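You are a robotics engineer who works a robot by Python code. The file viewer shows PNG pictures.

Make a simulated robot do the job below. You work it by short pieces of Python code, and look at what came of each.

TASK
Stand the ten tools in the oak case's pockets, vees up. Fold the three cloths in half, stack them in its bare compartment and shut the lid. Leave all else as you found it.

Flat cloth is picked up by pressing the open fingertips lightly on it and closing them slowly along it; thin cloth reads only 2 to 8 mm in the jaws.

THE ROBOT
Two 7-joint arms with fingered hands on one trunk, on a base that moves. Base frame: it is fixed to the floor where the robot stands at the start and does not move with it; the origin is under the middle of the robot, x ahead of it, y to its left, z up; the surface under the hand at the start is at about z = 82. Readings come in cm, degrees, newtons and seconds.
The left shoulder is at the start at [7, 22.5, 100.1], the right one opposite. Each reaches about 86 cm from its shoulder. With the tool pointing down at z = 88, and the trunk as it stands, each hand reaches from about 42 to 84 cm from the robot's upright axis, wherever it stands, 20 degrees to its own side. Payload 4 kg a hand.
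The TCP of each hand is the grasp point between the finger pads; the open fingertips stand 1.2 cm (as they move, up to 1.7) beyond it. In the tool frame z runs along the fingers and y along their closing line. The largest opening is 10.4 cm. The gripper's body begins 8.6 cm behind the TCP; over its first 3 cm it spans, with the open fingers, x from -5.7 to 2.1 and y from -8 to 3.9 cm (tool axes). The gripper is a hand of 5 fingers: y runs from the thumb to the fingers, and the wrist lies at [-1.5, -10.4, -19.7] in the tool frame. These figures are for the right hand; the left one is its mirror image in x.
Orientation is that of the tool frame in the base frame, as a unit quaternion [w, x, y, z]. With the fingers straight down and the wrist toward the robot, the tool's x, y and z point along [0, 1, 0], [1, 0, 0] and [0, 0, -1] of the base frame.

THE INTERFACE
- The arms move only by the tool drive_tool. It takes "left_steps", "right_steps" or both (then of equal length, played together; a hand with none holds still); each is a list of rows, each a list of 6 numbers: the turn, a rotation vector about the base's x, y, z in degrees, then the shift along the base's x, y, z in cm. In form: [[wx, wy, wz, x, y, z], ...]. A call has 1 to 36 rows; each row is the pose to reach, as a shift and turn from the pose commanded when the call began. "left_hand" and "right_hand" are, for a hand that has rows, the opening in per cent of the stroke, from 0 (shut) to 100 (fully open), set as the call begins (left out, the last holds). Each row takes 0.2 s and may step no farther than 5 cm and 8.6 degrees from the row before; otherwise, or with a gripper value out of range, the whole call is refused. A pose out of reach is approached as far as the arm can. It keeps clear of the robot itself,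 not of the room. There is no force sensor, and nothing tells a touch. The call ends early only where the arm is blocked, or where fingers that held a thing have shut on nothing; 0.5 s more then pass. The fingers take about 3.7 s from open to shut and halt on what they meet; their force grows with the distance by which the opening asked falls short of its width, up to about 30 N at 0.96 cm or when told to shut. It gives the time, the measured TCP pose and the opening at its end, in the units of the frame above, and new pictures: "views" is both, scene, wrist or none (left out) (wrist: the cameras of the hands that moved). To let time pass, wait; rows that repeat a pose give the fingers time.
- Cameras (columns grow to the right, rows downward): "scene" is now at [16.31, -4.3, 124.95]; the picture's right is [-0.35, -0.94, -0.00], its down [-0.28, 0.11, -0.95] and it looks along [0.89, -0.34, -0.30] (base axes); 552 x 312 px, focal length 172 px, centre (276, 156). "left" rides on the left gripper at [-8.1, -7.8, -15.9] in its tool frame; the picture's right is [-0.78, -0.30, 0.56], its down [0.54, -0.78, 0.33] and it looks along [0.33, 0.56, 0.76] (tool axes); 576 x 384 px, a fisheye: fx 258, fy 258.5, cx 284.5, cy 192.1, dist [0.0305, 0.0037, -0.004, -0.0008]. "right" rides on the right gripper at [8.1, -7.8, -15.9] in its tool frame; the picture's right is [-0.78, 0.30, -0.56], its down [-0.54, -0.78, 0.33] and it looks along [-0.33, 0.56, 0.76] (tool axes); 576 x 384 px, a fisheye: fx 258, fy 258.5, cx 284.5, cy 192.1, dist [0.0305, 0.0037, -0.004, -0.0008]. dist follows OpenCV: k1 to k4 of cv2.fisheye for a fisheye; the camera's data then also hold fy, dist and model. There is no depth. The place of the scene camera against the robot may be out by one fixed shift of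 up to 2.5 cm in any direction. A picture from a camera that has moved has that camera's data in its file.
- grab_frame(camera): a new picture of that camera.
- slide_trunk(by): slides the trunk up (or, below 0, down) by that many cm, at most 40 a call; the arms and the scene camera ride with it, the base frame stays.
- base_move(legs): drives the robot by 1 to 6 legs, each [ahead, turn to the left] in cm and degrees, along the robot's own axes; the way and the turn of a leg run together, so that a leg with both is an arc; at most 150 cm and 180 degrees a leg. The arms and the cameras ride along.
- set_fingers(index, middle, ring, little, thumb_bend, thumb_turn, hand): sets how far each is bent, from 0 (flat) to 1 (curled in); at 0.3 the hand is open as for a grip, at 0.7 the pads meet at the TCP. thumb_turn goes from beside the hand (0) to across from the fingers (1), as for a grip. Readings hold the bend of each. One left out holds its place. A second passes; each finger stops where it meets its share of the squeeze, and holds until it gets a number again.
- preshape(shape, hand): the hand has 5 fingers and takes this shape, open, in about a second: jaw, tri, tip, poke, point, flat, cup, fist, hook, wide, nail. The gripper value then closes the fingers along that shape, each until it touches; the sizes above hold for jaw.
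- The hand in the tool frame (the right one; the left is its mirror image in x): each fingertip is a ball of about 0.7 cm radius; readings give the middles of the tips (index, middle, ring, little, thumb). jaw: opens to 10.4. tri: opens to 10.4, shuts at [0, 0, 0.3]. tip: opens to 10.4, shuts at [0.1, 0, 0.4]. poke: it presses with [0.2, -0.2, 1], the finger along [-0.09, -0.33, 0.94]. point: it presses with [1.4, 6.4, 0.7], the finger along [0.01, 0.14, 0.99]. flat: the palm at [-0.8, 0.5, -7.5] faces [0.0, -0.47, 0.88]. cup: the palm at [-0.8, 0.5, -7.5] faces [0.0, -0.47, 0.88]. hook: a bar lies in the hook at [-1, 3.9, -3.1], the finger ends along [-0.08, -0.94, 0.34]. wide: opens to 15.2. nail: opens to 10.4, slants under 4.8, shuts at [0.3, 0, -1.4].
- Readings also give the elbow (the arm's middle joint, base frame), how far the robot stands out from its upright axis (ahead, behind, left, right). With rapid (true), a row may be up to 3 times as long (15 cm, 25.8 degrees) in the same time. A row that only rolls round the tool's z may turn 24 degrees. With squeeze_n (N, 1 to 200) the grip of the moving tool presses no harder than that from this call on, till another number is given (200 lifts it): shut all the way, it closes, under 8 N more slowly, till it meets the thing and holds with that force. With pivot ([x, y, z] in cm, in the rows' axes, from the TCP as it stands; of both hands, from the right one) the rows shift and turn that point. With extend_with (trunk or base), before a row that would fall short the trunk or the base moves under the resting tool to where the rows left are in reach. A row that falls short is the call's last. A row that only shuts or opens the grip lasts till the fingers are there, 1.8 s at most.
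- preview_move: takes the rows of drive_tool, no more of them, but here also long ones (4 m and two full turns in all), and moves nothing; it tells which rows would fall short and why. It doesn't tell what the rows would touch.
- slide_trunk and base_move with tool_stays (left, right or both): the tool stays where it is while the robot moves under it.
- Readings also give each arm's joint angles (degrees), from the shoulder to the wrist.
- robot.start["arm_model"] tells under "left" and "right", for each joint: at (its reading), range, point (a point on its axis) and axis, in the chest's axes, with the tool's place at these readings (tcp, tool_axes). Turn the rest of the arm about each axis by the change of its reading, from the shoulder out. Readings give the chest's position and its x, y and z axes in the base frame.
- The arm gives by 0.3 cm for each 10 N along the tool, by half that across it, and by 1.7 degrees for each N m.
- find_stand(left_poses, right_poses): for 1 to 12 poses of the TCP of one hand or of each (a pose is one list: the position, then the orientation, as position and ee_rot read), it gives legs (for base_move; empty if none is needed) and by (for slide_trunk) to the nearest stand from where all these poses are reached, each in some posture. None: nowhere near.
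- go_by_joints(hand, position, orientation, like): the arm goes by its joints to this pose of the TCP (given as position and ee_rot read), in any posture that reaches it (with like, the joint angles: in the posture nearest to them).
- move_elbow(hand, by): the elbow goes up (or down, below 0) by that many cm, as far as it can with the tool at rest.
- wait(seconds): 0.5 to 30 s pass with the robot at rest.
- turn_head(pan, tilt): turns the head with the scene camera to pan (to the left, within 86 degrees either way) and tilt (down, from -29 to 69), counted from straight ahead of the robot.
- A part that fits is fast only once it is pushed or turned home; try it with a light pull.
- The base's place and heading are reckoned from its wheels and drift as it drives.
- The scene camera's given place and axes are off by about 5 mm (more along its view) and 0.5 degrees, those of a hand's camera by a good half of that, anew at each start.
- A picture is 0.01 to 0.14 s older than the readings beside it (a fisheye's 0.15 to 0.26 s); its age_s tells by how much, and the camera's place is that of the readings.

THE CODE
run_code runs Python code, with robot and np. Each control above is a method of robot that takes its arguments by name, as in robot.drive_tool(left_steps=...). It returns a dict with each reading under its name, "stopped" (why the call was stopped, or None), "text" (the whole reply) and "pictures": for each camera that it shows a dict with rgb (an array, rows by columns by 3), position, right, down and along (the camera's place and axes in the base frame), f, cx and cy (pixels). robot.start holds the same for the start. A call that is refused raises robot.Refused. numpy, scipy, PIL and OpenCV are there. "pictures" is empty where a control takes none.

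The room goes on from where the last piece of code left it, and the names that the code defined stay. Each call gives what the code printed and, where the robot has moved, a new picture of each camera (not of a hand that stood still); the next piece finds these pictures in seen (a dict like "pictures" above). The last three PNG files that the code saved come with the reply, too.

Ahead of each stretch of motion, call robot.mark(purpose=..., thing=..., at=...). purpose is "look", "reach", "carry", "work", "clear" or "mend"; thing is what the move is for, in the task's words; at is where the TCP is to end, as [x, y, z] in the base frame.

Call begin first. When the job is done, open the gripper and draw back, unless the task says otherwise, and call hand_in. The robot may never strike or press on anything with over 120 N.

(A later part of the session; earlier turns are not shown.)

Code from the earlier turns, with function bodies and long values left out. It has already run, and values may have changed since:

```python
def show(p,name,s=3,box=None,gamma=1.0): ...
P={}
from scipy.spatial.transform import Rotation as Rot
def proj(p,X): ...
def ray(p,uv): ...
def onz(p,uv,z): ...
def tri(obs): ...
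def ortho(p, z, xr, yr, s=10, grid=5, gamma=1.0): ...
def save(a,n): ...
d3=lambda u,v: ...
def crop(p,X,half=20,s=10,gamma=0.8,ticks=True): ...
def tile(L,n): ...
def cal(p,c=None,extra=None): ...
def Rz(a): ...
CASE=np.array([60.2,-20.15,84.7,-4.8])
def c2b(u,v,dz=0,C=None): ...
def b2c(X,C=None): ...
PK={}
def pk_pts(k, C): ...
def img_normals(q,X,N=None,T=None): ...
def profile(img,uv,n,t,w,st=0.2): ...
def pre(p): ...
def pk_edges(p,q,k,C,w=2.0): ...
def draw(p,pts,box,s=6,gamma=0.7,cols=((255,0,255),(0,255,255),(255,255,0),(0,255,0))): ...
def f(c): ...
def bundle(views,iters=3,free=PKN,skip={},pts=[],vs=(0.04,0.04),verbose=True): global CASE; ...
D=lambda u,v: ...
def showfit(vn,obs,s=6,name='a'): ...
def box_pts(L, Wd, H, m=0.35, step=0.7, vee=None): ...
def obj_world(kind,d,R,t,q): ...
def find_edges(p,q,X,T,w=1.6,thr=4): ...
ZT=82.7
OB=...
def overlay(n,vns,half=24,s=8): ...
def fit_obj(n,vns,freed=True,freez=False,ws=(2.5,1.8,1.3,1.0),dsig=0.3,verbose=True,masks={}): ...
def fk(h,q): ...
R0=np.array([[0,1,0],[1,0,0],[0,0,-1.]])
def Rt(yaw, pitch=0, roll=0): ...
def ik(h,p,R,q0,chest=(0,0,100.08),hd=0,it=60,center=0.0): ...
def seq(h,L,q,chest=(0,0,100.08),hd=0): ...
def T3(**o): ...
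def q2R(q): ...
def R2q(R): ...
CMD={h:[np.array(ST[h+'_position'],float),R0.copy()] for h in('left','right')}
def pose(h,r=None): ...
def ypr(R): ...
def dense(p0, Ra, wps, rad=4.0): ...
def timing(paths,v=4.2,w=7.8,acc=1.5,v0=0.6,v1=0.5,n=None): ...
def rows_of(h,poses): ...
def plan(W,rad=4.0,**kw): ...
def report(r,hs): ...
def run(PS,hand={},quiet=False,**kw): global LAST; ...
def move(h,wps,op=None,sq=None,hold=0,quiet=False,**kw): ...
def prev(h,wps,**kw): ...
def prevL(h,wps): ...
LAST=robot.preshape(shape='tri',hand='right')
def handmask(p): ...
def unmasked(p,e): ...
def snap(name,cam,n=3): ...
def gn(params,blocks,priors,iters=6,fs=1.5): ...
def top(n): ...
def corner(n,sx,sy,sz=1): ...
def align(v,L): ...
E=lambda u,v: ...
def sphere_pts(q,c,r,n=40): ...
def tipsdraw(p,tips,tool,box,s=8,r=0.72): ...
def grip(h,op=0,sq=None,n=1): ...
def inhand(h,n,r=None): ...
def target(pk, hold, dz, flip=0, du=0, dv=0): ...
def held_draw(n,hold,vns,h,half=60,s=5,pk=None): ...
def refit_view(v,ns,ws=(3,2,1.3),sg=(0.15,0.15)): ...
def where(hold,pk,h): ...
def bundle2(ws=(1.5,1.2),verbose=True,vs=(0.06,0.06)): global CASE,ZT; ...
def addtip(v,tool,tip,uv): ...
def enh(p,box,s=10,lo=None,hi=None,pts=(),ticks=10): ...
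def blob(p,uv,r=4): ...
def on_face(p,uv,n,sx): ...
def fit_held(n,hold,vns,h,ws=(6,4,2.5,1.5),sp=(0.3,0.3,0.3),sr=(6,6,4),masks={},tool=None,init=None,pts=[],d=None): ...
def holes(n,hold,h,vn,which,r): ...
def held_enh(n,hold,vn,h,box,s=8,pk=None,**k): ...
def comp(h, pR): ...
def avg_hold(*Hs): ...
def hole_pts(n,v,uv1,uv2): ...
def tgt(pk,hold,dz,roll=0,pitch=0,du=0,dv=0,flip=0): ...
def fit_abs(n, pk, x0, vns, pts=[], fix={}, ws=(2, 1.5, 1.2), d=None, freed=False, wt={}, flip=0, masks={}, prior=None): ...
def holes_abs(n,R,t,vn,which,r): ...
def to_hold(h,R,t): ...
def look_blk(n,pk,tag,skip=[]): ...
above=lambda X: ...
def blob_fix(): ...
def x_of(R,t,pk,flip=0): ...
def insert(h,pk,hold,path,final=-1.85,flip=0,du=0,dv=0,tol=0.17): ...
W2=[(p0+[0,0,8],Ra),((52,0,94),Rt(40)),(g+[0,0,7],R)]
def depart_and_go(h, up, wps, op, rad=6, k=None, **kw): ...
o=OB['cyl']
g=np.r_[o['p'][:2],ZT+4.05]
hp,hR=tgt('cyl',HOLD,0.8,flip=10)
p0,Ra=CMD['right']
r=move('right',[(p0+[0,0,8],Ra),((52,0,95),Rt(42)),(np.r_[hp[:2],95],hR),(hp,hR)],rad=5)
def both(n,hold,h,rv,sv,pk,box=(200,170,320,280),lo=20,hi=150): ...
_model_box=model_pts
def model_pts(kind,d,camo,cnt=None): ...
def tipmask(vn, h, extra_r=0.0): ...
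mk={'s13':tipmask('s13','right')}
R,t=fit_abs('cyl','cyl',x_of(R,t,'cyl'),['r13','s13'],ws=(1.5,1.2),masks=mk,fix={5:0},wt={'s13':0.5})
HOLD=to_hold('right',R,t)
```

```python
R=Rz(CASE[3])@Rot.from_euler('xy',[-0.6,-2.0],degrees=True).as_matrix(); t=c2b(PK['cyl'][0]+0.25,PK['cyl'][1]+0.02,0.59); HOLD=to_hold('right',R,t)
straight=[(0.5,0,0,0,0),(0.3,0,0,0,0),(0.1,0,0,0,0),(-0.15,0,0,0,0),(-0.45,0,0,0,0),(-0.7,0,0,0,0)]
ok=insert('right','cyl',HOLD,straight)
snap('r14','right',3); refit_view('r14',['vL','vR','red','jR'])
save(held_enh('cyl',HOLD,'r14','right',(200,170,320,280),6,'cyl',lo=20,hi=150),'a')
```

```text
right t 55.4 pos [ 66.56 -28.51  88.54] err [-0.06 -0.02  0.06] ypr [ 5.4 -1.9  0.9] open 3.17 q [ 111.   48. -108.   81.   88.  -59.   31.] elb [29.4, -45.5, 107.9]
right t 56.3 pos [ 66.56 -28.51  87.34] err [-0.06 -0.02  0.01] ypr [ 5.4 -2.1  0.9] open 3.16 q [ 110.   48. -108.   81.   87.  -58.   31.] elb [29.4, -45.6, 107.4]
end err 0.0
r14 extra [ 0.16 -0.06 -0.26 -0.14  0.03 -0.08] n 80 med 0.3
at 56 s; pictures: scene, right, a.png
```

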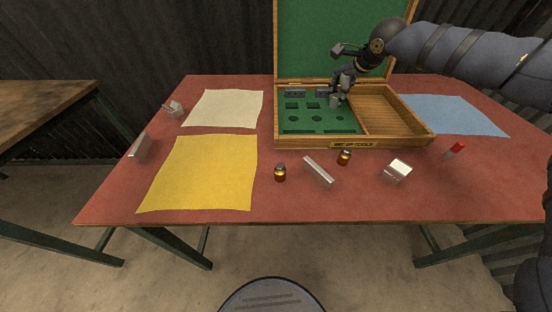

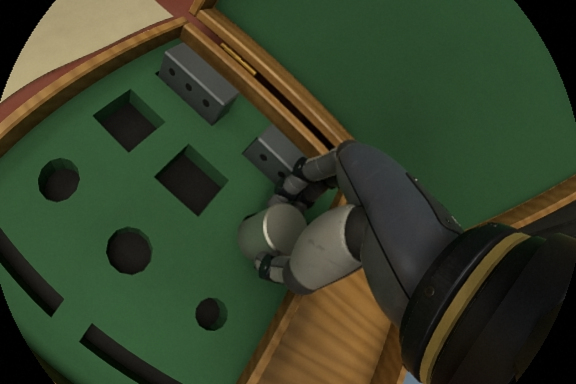

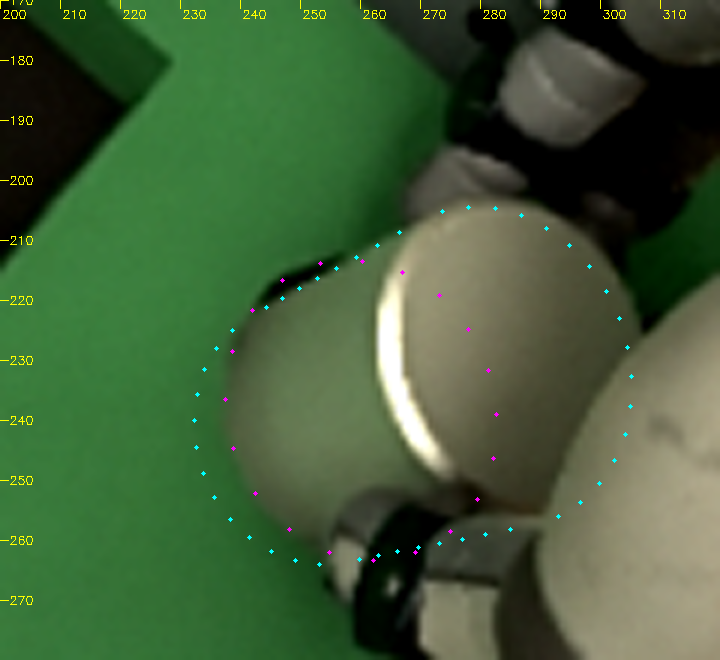

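```python
robot.mark(purpose='clear',thing='steel cylinder',at=(CMD['right'][0]+[0,0,8]).round(1).tolist())
r=grip('right',45)
o=OB['vR']; g=np.r_[o['p'][:2],ZT+2.5]; R=Rt(o['p'][2])
robot.mark(purpose='reach',thing='first vee block',at=g.round(1).tolist())
p0,Ra=CMD['right']
r=move('right',[(p0+[0,0,7],Ra),(g+[0,0,10],R),(g+[0,0,5],R)],rad=4)
snap('r15','right',3)
fit_obj('vR',['r15','r0','s1','r1'],ws=(3,2,1.3),dsig=0.1,masks={v:(lambda e,v=v:unmasked(P[v],e)) for v in('r15','r1')})
save(tile(overlay('vR',['r15'],55,7),1),'a')
```

```text
right t 58.3 pos [ 66.55 -28.44  87.39] err [-0.07  0.05  0.06] ypr [ 5.4 -1.9  0.9] open 4.58 q [ 110.   48. -108.   81.   87.  -58.   31.] elb [29.5, -45.6, 107.4]
right t 61.1 pos [ 37.62 -34.71  89.55] err [-0.1  -0.01  0.02] ypr [31.1  0.1 -0.1] open 4.56 q [ 126.  100. -102.  130.  100.  -74.    2.] elb [4.3, -55.4, 97.6]
vR [ 37.71 -34.62  31.22  82.03   4.09   4.44   4.02   0.66] med 0.86 n [np.int64(47), np.int64(56), np.int64(56), np.int64(62)]
at 61 s; pictures: scene, right, a.png
```

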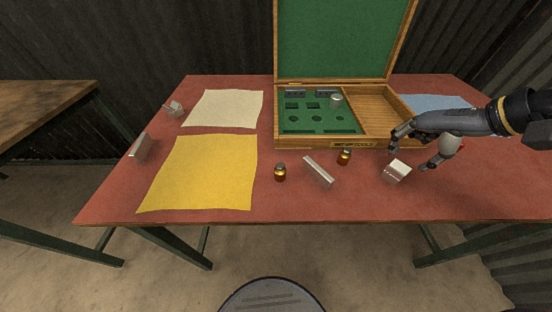

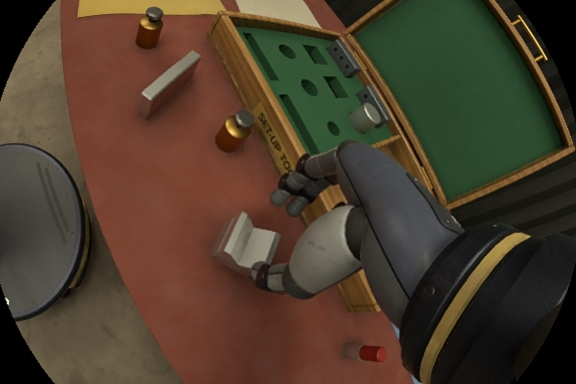

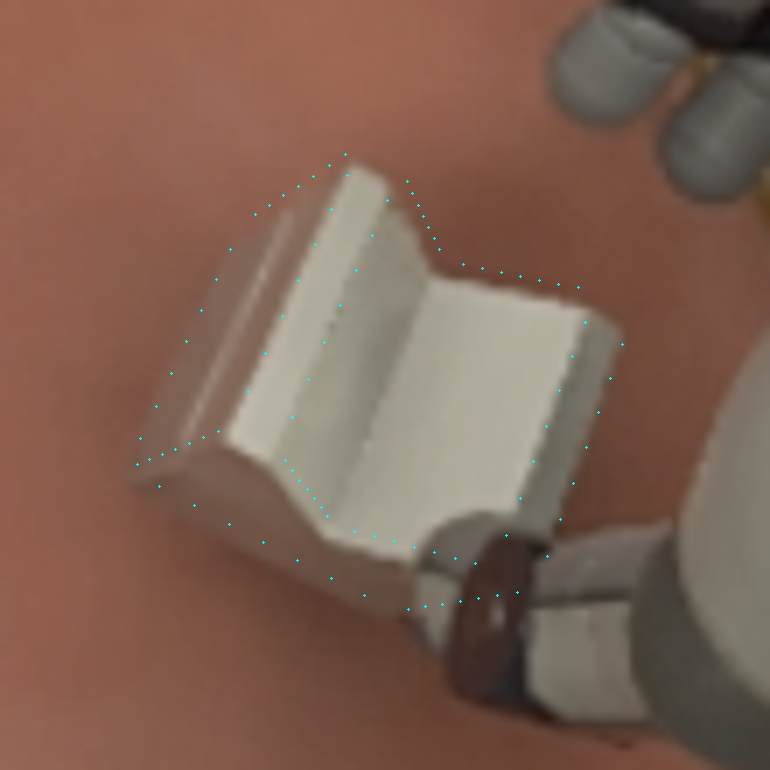

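```python
OB['vR']['d']=[4.0,4.4,4.1,0.6]; OB['vL']['d']=[4.0,4.4,4.1,0.6]
OB['vR']['p'][0]-=0.12; OB['vR']['p'][1]-=0.08
fit_obj('vR',['r15'],ws=(3,2,1.3),dsig=0.05,masks={'r15':lambda e:unmasked(P['r15'],e)})
o=OB['vR']; g=np.r_[o['p'][:2],ZT+2.5]; R=Rt(o['p'][2])
save(tile(overlay('vR',['r15'],55,5),1),'b')
move('right',[comp('right',(g+[0,0,3.5],R)),comp('right',(g,R))],op=57,v=1.5,acc=0.6,v0=0.3)
r=grip('right',0,sq=14); print(r['right_fingertips'])
snap('r16','right',2); show(P['r16'],'a',6,box=(200,170,330,300),gamma=0.7)
```

```text
vR [ 37.45 -34.71  31.67  82.03   4.     4.4    4.06   0.63] med 0.39 n [np.int64(73)]
right t 62.5 pos [ 37.51 -34.67  84.51] err [-0.04  0.03 -0.  ] ypr [31.6  0.1 -0.1] open 5.82 q [ 120.  103. -106.  132.   94.  -67.   -1.] elb [2.5, -55.1, 96.8]
right t 64.2 pos [ 37.53 -34.67  84.48] err [-0.02  0.03 -0.03] ypr [31.6  0.1 -0.1] open 3.6 q [ 120.  103. -106.  132.   94.  -66.   -1.] elb [2.5, -55.1, 96.8]
[[0.94, 2.36, 0.44], [-0.81, 2.5, 0.4], [-2.42, -0.7, -5.99], [-3.59, -0.83, -6.52], [0.0, -2.48, 0.31]]
at 64 s; pictures: scene, right, b.png, a.png
```

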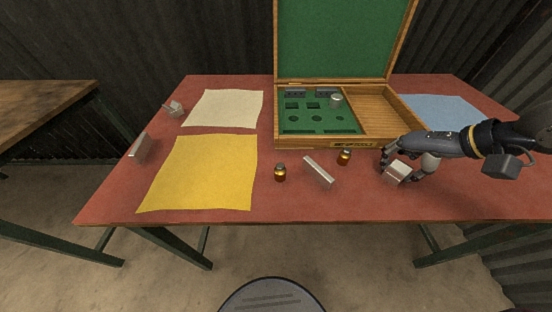

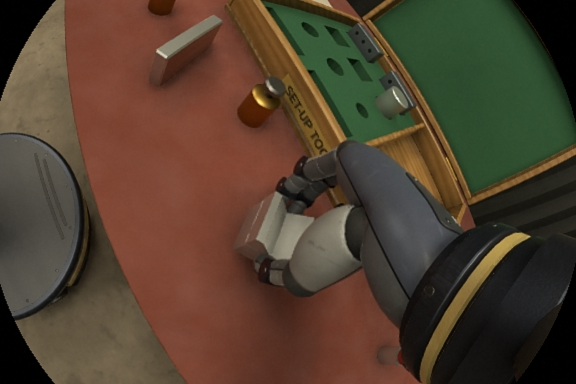

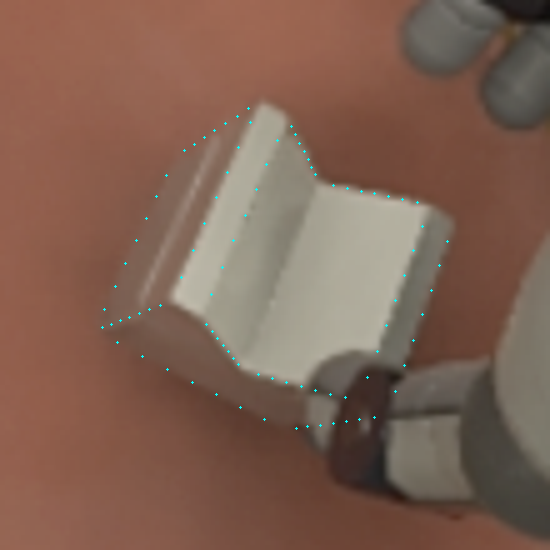

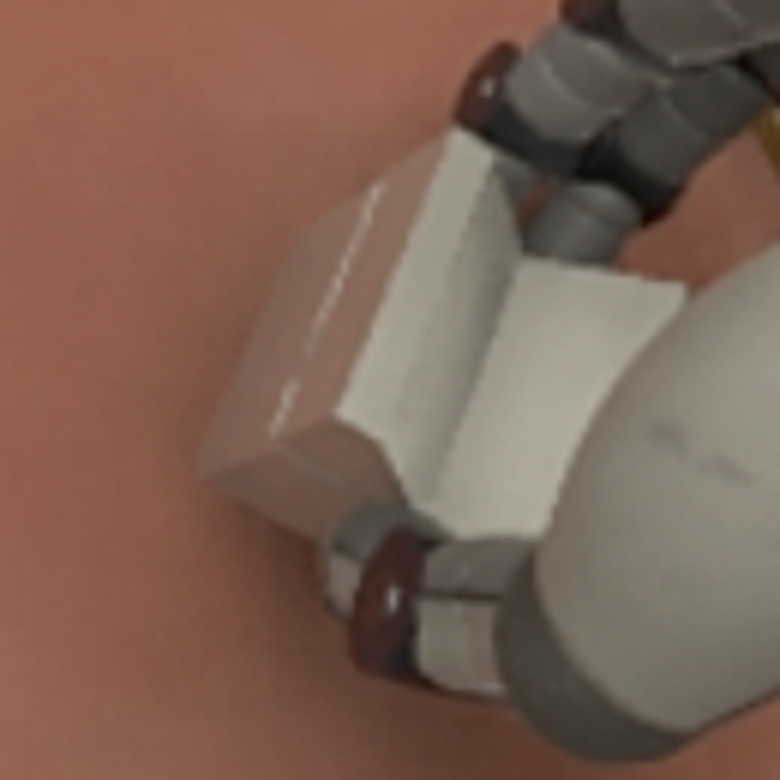

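```python
t,R=pose('right'); HOLD=(np.array([0,0,t[2]-ZT]),R0.T@np.eye(3))
hp,hR=tgt('vR',HOLD,0.8)
robot.mark(purpose='carry',thing='first vee block',at=tgt('vR',HOLD,-1.3)[0].round(1).tolist())
p0,Ra=CMD['right']
r=move('right',[(p0+[0,0,9.5],Ra),(np.r_[hp[:2],94],hR),(hp,hR)],rad=4); print(r['right_fingertips'])
snap('r17','right',4); snap('s17','scene',4)
refit_view('r17',['vL','jR','jL','red','pL']); refit_view('s17',['vL','jL','jR','red'],ws=(2,1.3))
mk={'s17':tipmask('s17','right')}
R,t=fit_abs('vR','vR',[0,0,0.7,0,0,0],['r17','s17'],ws=(4,3,2,1.3),masks=mk,wt={'s17':0.5},prior=[.3,.3,.3,5,5,4])
R,t=fit_abs('vR','vR',x_of(R,t,'vR'),['r17','s17'],ws=(1.5,1.2),masks=mk,wt={'s17':0.5})
HOLD=to_hold('right',R,t); both('vR',HOLD,'right','r17','s17','vR')
```

```text
right t 67.5 pos [ 67.36 -20.96  88.11] err [ 0.03  0.   -0.05] ypr [-4.5  0.2  0. ] open 3.38 q [ 111.   38. -109.   84.   77.  -63.   56.] elb [32.7, -41.2, 109.2]
[[0.94, 2.36, 0.44], [-0.98, 2.41, 0.46], [-2.55, -0.52, -6.48], [-3.72, -0.65, -7.14], [0.1, -2.61, 0.28]]
r17 extra [-0.01 -0.02 -0.01  0.04  0.09  0.01] n 95 med 0.42
s17 extra [ 0.01  0.07 -0.07  0.07  0.05 -0.01] n 80 med 0.28
u,v,dz [ 0.06 -0.08  0.54] r,p,y [ 1.1  0.2 -1. ] d [4.   4.4  4.06 0.63] cost 12.3 []
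u,v,dz [ 0.06 -0.09  0.51] r,p,y [ 1.1  0.3 -1.1] d [4.   4.4  4.06 0.63] cost 11.6 []
at 67 s; pictures: scene, right, a.png
```

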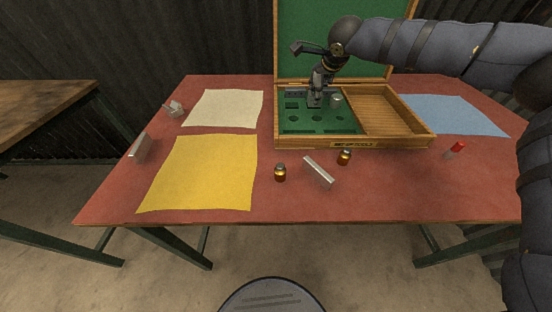

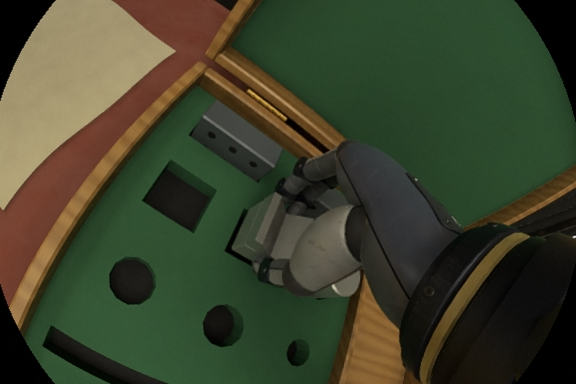

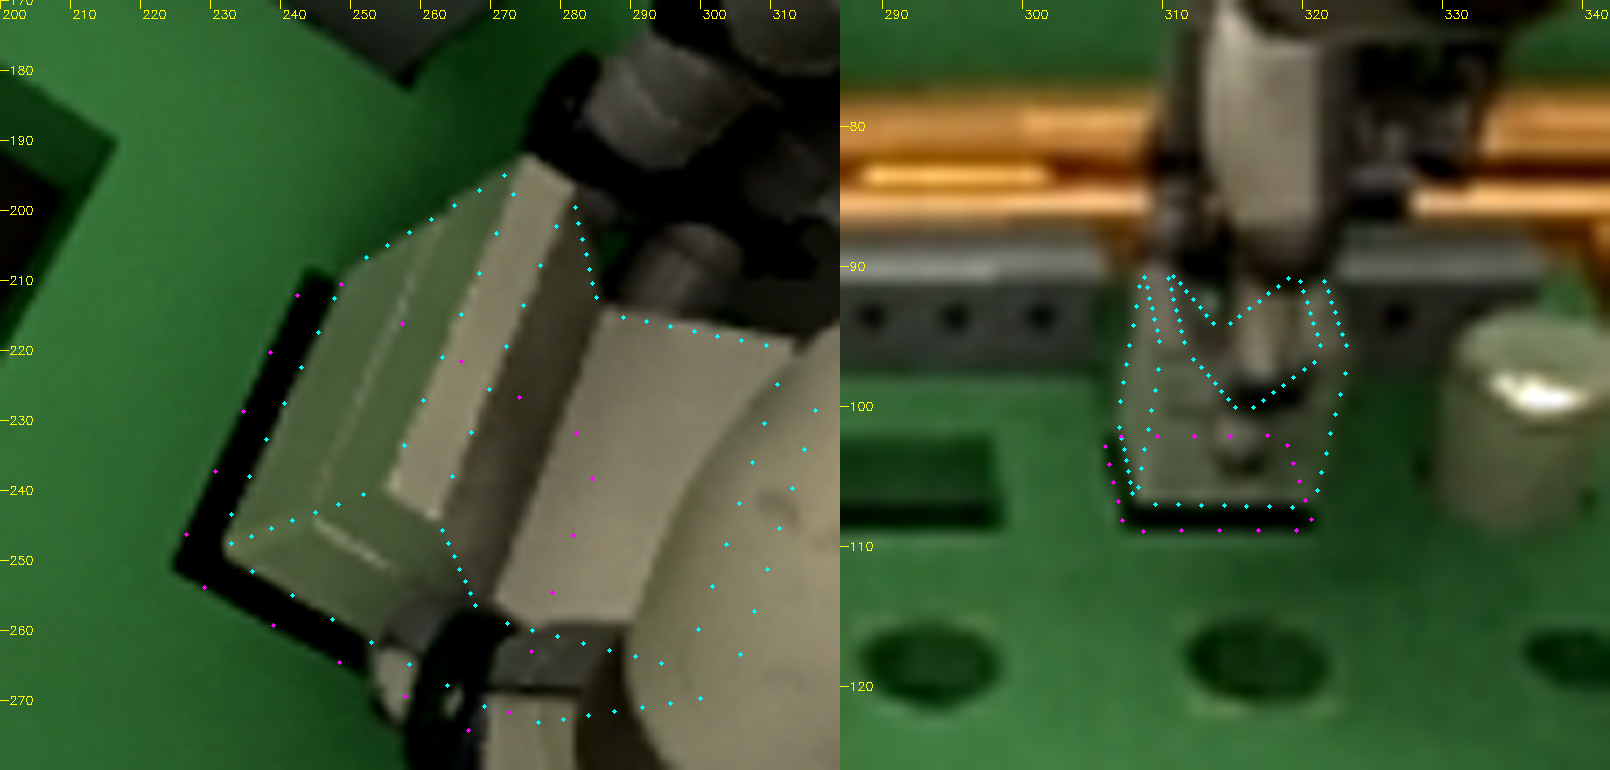

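```python
ok=insert('right','vR',HOLD,[(0.45,0,0,0,0),(0.3,0,0,0,0),(0.1,0,0,0,0),(-0.15,0,0,0,0),(-0.45,0,0,0,0),(-0.7,0,0,0,0)],final=-1.5)
snap('r18','right',2); refit_view('r18',['vL','jR','jL','red'])
save(held_enh('vR',HOLD,'r18','right',(200,170,320,280),6,'vR',lo=20,hi=150),'a')
```

```text
right t 69.5 pos [ 67.24 -20.81  86.97] err [-0.02  0.01  0.02] ypr [-3.5  0.1 -0.9] open 3.31 q [ 110.   38. -109.   84.   76.  -62.   56.] elb [32.8, -41.19, 108.8]
right t 70.2 pos [ 67.23 -20.82  86.25] err [-0.03 -0.    0.1 ] ypr [-3.5  0.1 -0.9] open 3.31 q [ 109.   38. -109.   85.   75.  -62.   56.] elb [32.9, -41.3, 108.4]
end err 0.15
r18 extra [ 0.05 -0.07 -0.22 -0.   -0.15  0.04] n 80 med 0.49
at 70 s; pictures: scene, right, a.png
```

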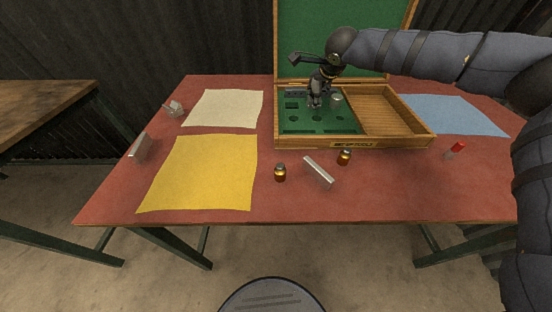

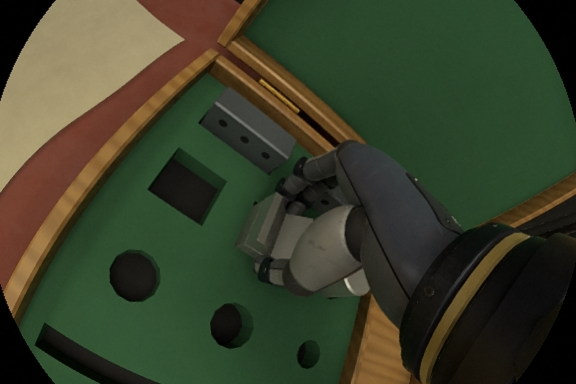

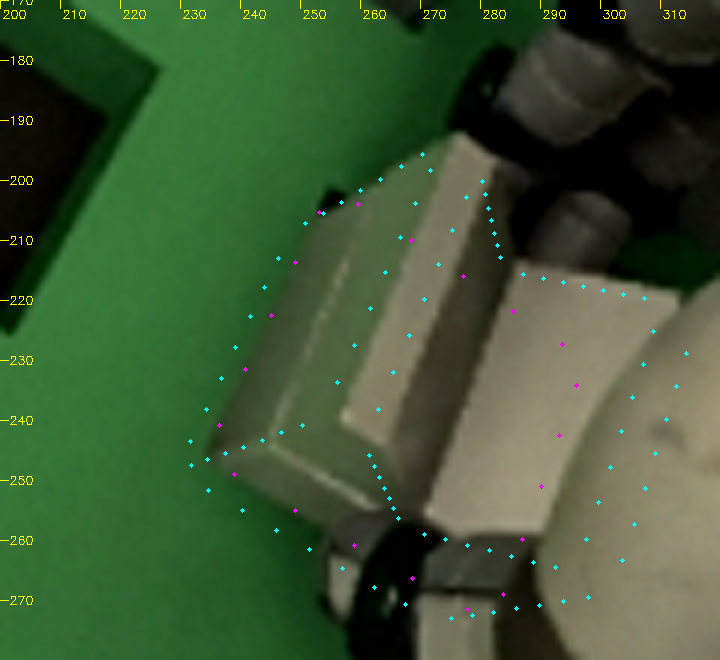

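```python
_plan=plan
def plan(W,rad=4.0,soft=True,**kw):
    PS=_plan(W,rad,**kw)
    if soft:
        for h,ps in PS.items():
            a=ps[-2] if len(ps)>1 else tuple(CMD[h]); b=ps[-1]
            mid=lambda f:(a[0]+f*(b[0]-a[0]),Rot.from_rotvec(f*Rot.from_matrix(b[1]@a[1].T).as_rotvec()).as_matrix()@a[1])
            PS[h]=ps[:-1]+[mid(0.7),mid(0.95),b]
    return PS
robot.mark(purpose='clear',thing='first vee block',at=(CMD['right'][0]+[0,0,8]).round(1).tolist())
p0,Ra=CMD['right']; r=run({'right':[(p0+[0,0,0.2],Ra)]*3},{'right':45})
snap('r19','right',1); show(P['r19'],'b',5,box=(190,160,330,300),gamma=0.7)
o=OB['red']; g=np.r_[o['p'][:2],ZT+4.2]; R=Rt(-10)
robot.mark(purpose='reach',thing='red-capped tool',at=g.round(1).tolist())
p0,Ra=CMD['right']
r=move('right',[(p0+[0,0,8],Ra),(g+[0,0,8],R),(g+[0,0,4],R)],rad=4)
snap('r20','right',3)
fit_obj('red',['r20','r9','r1','s1'],ws=(3,2,1.3),dsig=0.15,masks={v:(lambda e,v=v:unmasked(P[v],e)) for v in('r20','r9','r1')})
save(tile(overlay('red',['r20','r9'],50,7),2),'a')
```

```text
right t 71.8 pos [ 67.22 -20.81  86.3 ] err [-0.04  0.01 -0.05] ypr [-3.5  0.1 -1.1] open 4.67 q [ 109.   38. -109.   85.   75.  -62.   56.] elb [32.9, -41.2, 108.4]
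right t 75.4 pos [ 42.74 -53.7   90.21] err [-0.05 -0.04 -0.02] ypr [-10.    0.1   0.1] open 4.69 q [ 129.  101. -105.  108.   80.  -79.   17.] elb [4.0, -55.3, 96.9]
red [ 42.77 -53.7    0.    82.03   2.11   5.43   1.83   2.6 ] med 0.75 n [np.int64(63), np.int64(60), np.int64(60), np.int64(64)]
at 75 s; pictures: scene, right, b.png, a.png
```

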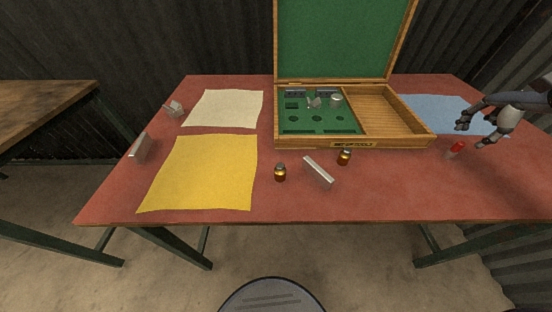

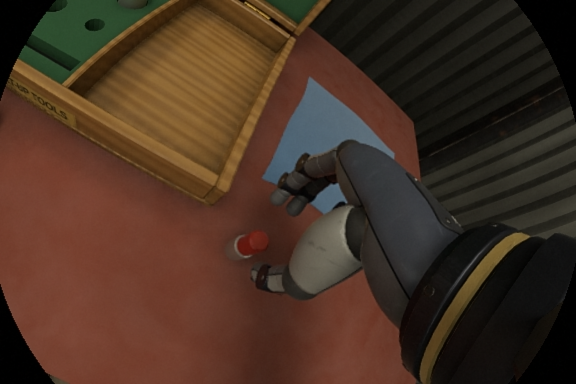

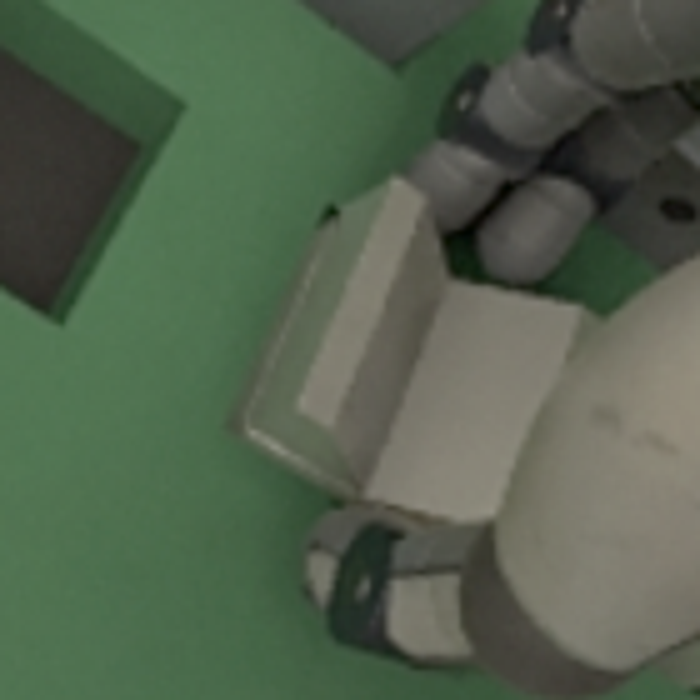

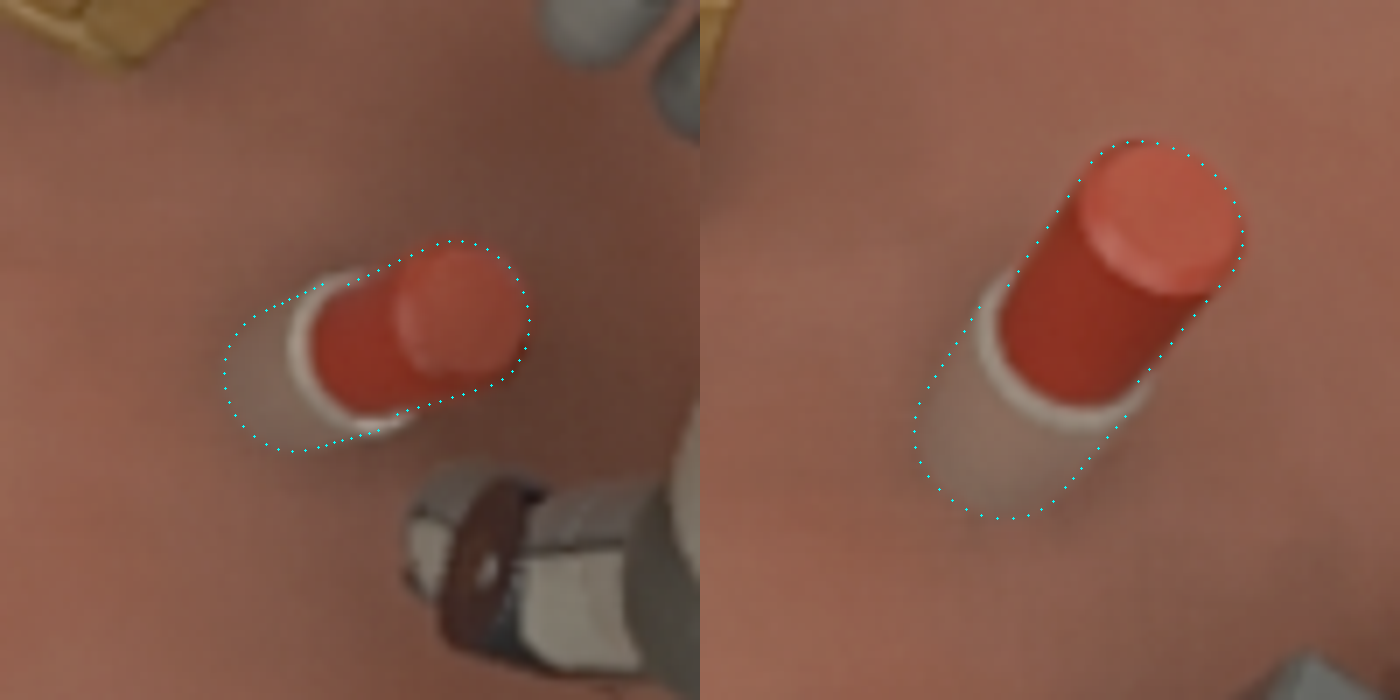

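```python
OB['red']['d']=[2.2,5.43,1.8,2.8]
o=OB['red']; g=np.r_[o['p'][:2],ZT+4.2]; R=Rt(-10)
move('right',[comp('right',(g,R))],op=33,v=1.8)
r=grip('right',0,sq=8); print(r['right_fingertips'])
snap('r21','right',2); show(P['r21'],'a',6,box=(200,170,330,300),gamma=0.7)
```

```text
right t 76.6 pos [ 42.84 -53.68  86.22] err [ 0.01 -0.02 -0.03] ypr [-10.    0.2   0. ] open 3.43 q [ 126.  103. -108.  109.   78.  -73.   17.] elb [2.8, -55.1, 96.3]
right t 78.3 pos [ 42.83 -53.68  86.22] err [ 0.   -0.02 -0.03] ypr [-10.    0.1   0.1] open 1.09 q [ 126.  103. -108.  109.   78.  -73.   17.] elb [2.8, -55.1, 96.3]
[[0.91, 0.96, 0.4], [-0.87, 1.12, 0.42], [-2.45, -0.74, -5.86], [-3.57, -0.79, -6.5], [-0.09, -1.55, 0.31]]
at 78 s; pictures: scene, right, a.png
```

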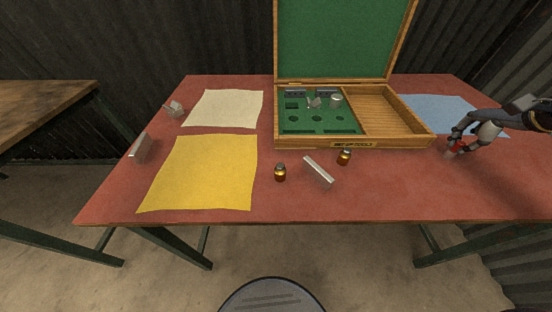

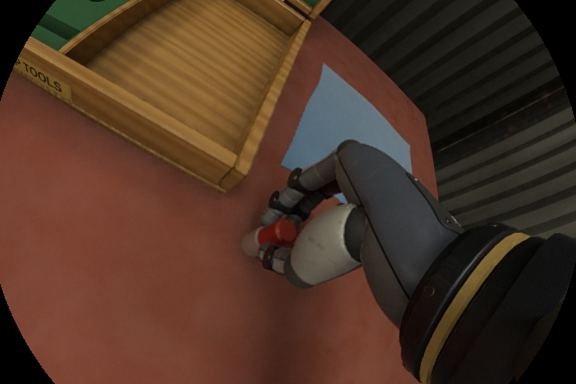

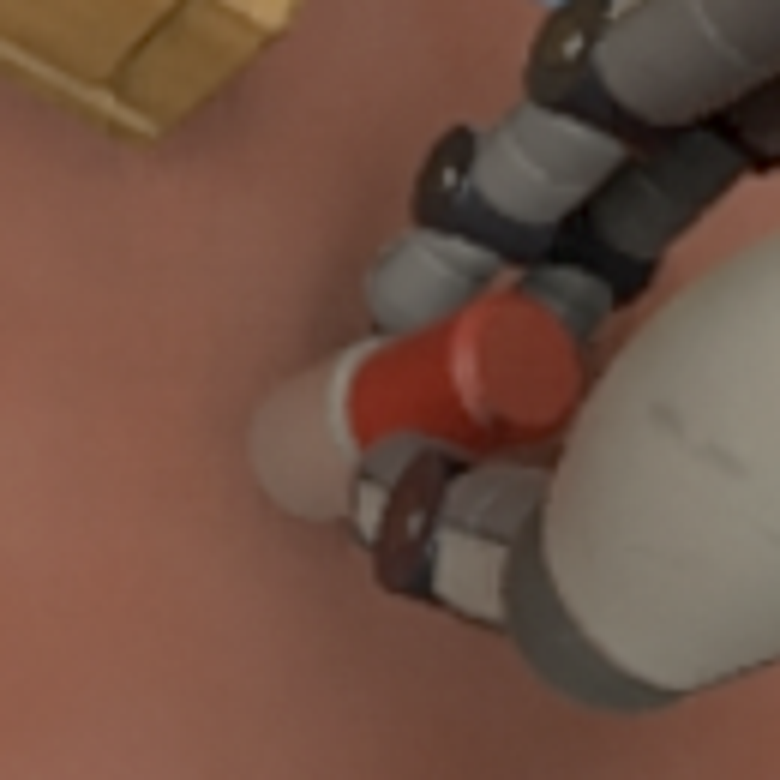

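```python
def hover_fit(n,pk,h,tag,refr,refs,flip,wt=0.5,round_=False,x0=None,lo=20,hi=150,box=(200,170,320,280),freed=False):
    rv,sv=h[0]+tag,'s'+tag; snap(rv,h,4); snap(sv,'scene',4)
    refit_view(rv,refr); refit_view(sv,refs,ws=(2,1.3))
    pt,Rt_=pose(h); t=pt+Rt_@HOLD[0]; R=Rt_@HOLD[1]; x=x_of(R,t,pk,flip) if x0 is None else np.array(x0,float)
    if round_: x[5]=0; flip=0
    mk={sv:tipmask(sv,h)}; fx={5:0} if round_ else {}
    R,t=fit_abs(n,pk,x,[rv,sv],ws=(4,3,2,1.3),masks=mk,wt={sv:wt},prior=[.3,.3,.3,5,5,4],fix=fx,flip=flip)
    R,t=fit_abs(n,pk,x_of(R,t,pk,flip),[rv,sv],ws=(1.5,1.2),masks=mk,wt={sv:wt},fix=fx,flip=flip,freed=freed)
    H=to_hold(h,R,t); both(n,H,h,rv,sv,pk,lo=lo,hi=hi,box=box); return H
t,R=pose('right'); HOLD=(np.array([0,0,t[2]-ZT]),R0.T@np.eye(3))
hp,hR=tgt('red',HOLD,0.8,flip=8)
robot.mark(purpose='carry',thing='red-capped tool',at=tgt('red',HOLD,-1.8,flip=8)[0].round(1).tolist())
p0,Ra=CMD['right']
r=move('right',[(p0+[0,0,9],Ra),(np.r_[hp[:2],95],hR),(hp,hR)],rad=4); print(r['right_fingertips'])
HOLD=hover_fit('red','red','right','22',['vL','jR','jL','pL','pR'],['vL','jL','jR'],8,round_=True)
```

```text
right t 81.8 pos [ 59.2  -27.8   89.85] err [-0.06  0.02 -0.05] ypr [ 3.3 -0.  -0.2] open 1.04 q [ 118.   57. -110.  102.   80.  -63.   45.] elb [24.6, -49.2, 108.5]
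[[0.91, 0.96, 0.4], [-0.87, 1.12, 0.42], [-2.48, -0.41, -6.54], [-3.74, -0.59, -7.19], [-0.09, -1.55, 0.31]]
r22 extra [ 0.06 -0.07 -0.07  0.03  0.05  0.01] n 108 med 0.23
s22 extra [-0.02  0.08 -0.07  0.04  0.04 -0.01] n 60 med 0.33
u,v,dz [ 0.   -0.11  0.69] r,p,y [-2.7 -3.3  0. ] d [2.2  5.43 1.8  2.8 ] cost 5.2 []
u,v,dz [ 0.01 -0.12  0.72] r,p,y [-3.9 -5.4  0. ] d [2.2  5.43 1.8  2.8 ] cost 4.3 []
at 82 s; pictures: scene, right, a.png
```

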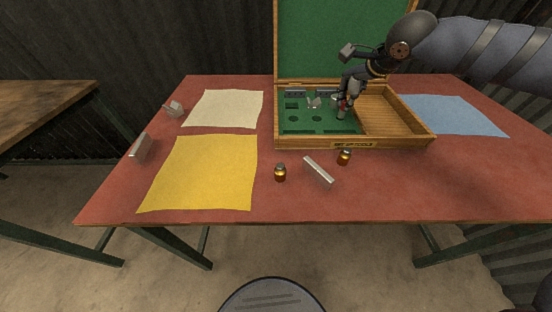

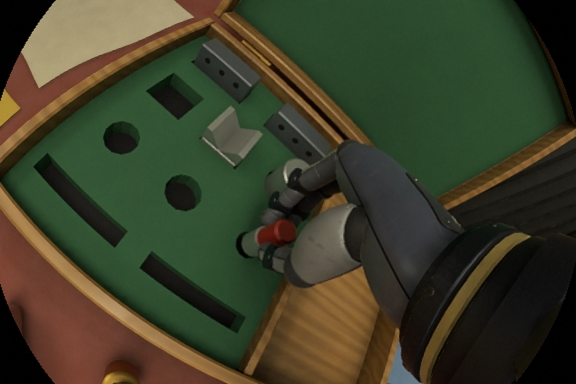

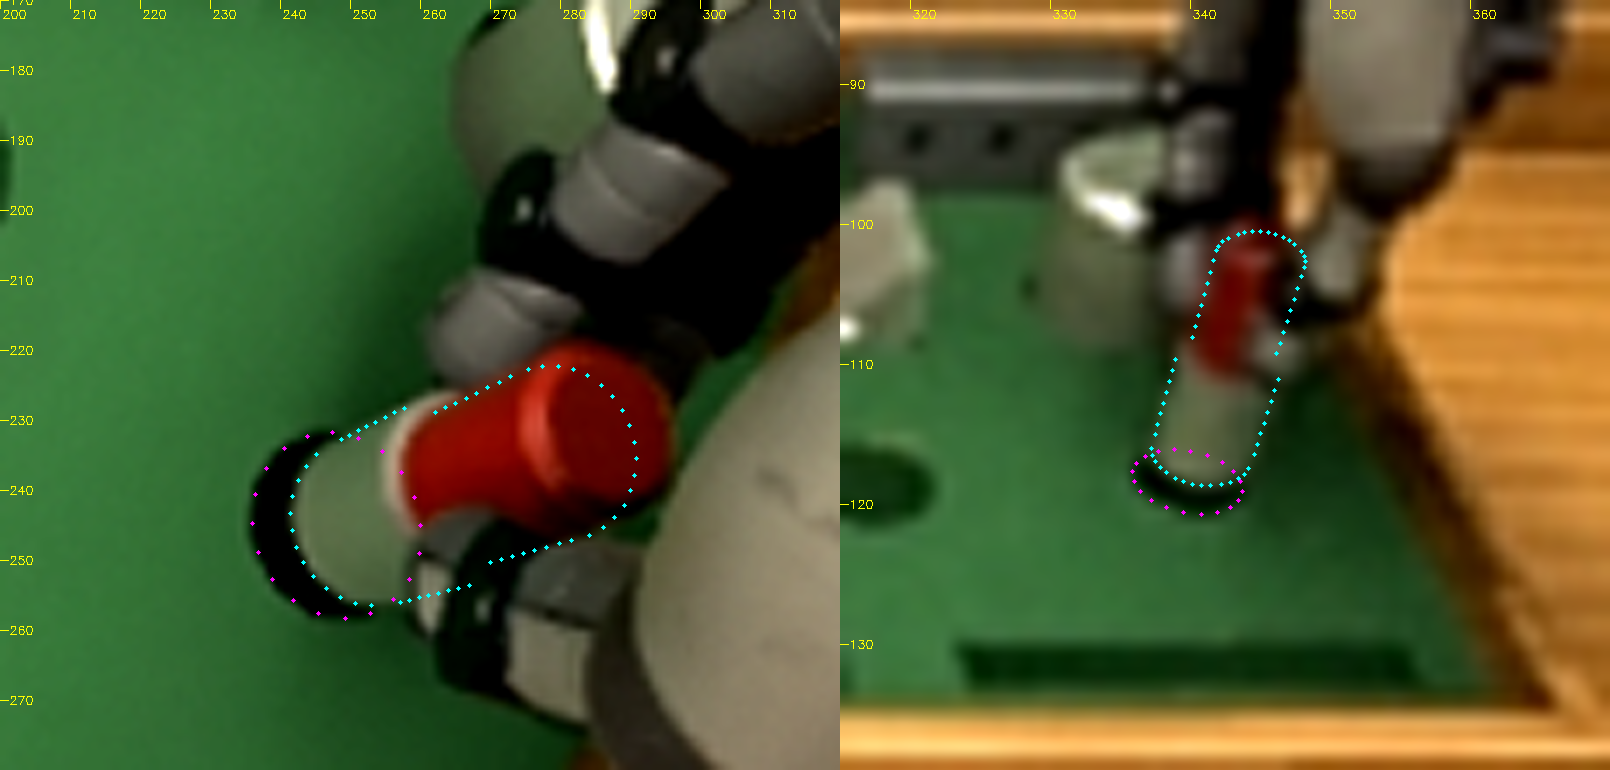

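```python
mk={'s22':tipmask('s22','right')}
R,t=fit_abs('red','red',[0,-.1,.7,0,0,0],['r22','s22'],pts=[('r22',np.array([0,0,5.43]),np.array([285.6,230.8]))],ws=(2,1.3),masks=mk,wt={'s22':0.5},fix={5:0})
HOLD=to_hold('right',R,t); both('red',HOLD,'right','r22','s22','red')
ok=insert('right','red',HOLD,straight)
snap('r23','right',1); show(P['r23'],'b',5,box=(190,160,330,300),gamma=0.7)
```

```text
u,v,dz [-0.01 -0.11  0.63] r,p,y [-1.1  0.3 -0. ] d [2.2  5.43 1.8  2.8 ] cost 4.2 [[0.0, 0.1]]
right t 83.4 pos [ 59.26 -27.77  88.53] err [ 0.02  0.02 -0.04] ypr [3.3 0.5 1.1] open 0.93 q [ 116.   58. -110.  102.   79.  -61.   46.] elb [24.4, -49.5, 107.8]
right t 84.6 pos [ 59.24 -27.85  87.4 ] err [-0.   -0.06 -0.02] ypr [3.3 0.4 1.1] open 0.93 q [ 115.   58. -110.  103.   77.  -60.   46.] elb [24.4, -49.7, 107.3]
end err 0.03
at 85 s; pictures: scene, right, a.png, b.png
```

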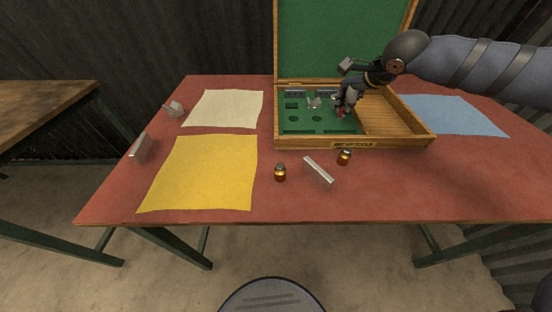

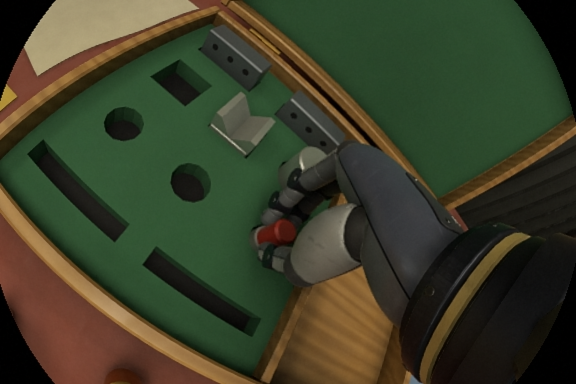

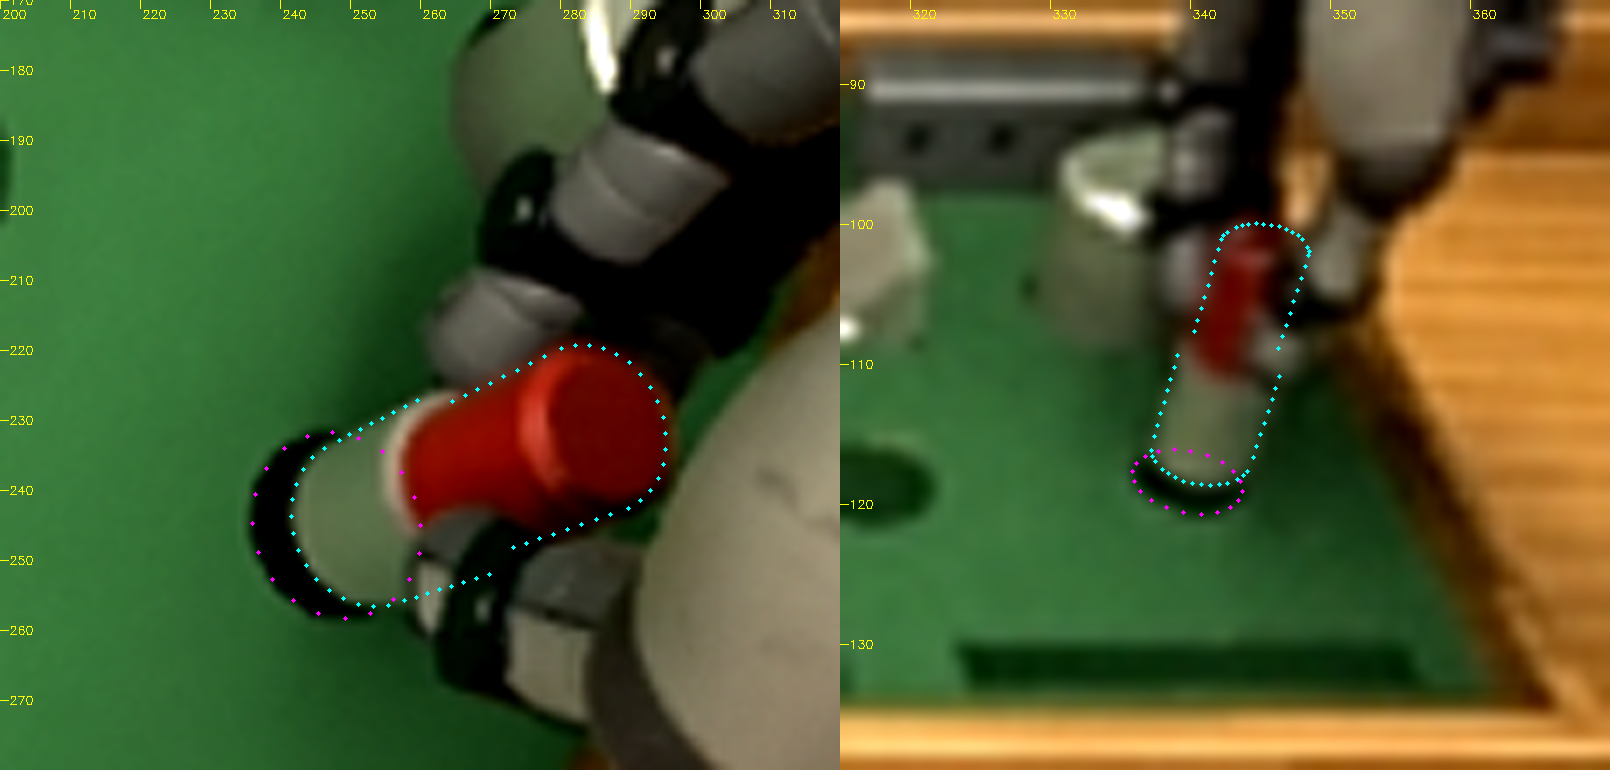

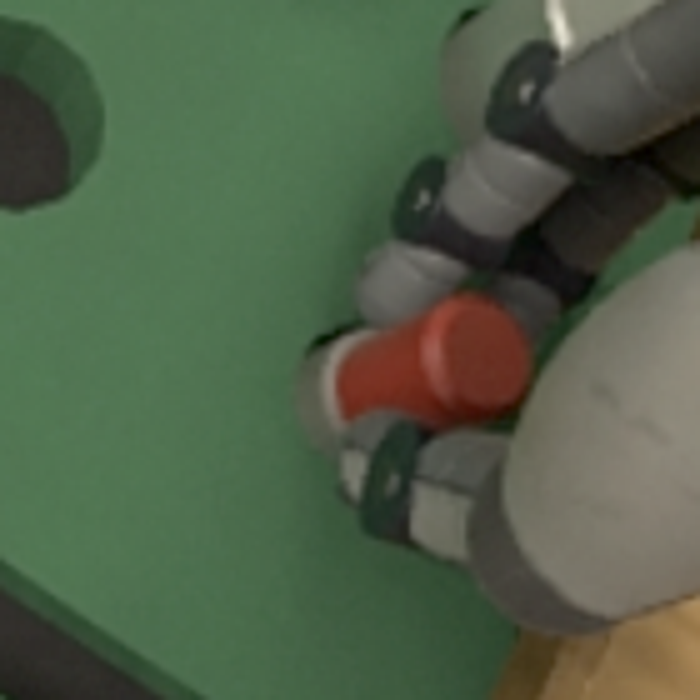

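```python
robot.mark(purpose='clear',thing='red-capped tool',at=(CMD['right'][0]+[0,0,8]).round(1).tolist())
r=grip('right',27)
o=OB['j2']; g=np.r_[o['p'][:2],ZT+2.8]; R=Rt(52)
robot.mark(purpose='reach',thing='first brass jack',at=g.round(1).tolist())
p0,Ra=CMD['right']
r=move('right',[(p0+[0,0,6],Ra),(g+[0,0,9],R),(g+[0,0,5.5],R)],rad=3)
snap('r24','right',3)
fit_obj('j2',['r24','r15','r1','r2','s1'],ws=(3,2,1.3),dsig=0.15,masks={v:(lambda e,v=v:unmasked(P[v],e)) for v in('r24','r15','r1','r2')})
save(tile(overlay('j2',['r24','r15','r2'],40,7),3),'a')
```

```text
right t 86.1 pos [ 59.24 -27.82  87.46] err [-0.   -0.03  0.04] ypr [3.3 0.5 1.1] open 2.87 q [ 115.   58. -110.  103.   77.  -60.   46.] elb [24.4, -49.6, 107.4]
right t 89.0 pos [ 43.5  -23.86  90.33] err [-0.03 -0.05 -0.  ] ypr [52.2  0.1  0. ] open 2.86 q [ 116.   76. -100.  122.  107.  -63.   -6.] elb [16.11, -54.0, 104.2]
j2 [ 43.47 -23.8   -0.    82.03   2.93   5.17   1.68   2.99] med 0.56 n [np.int64(42), np.int64(30), np.int64(48), np.int64(48), np.int64(48)]
at 89 s; pictures: scene, right, a.png
```

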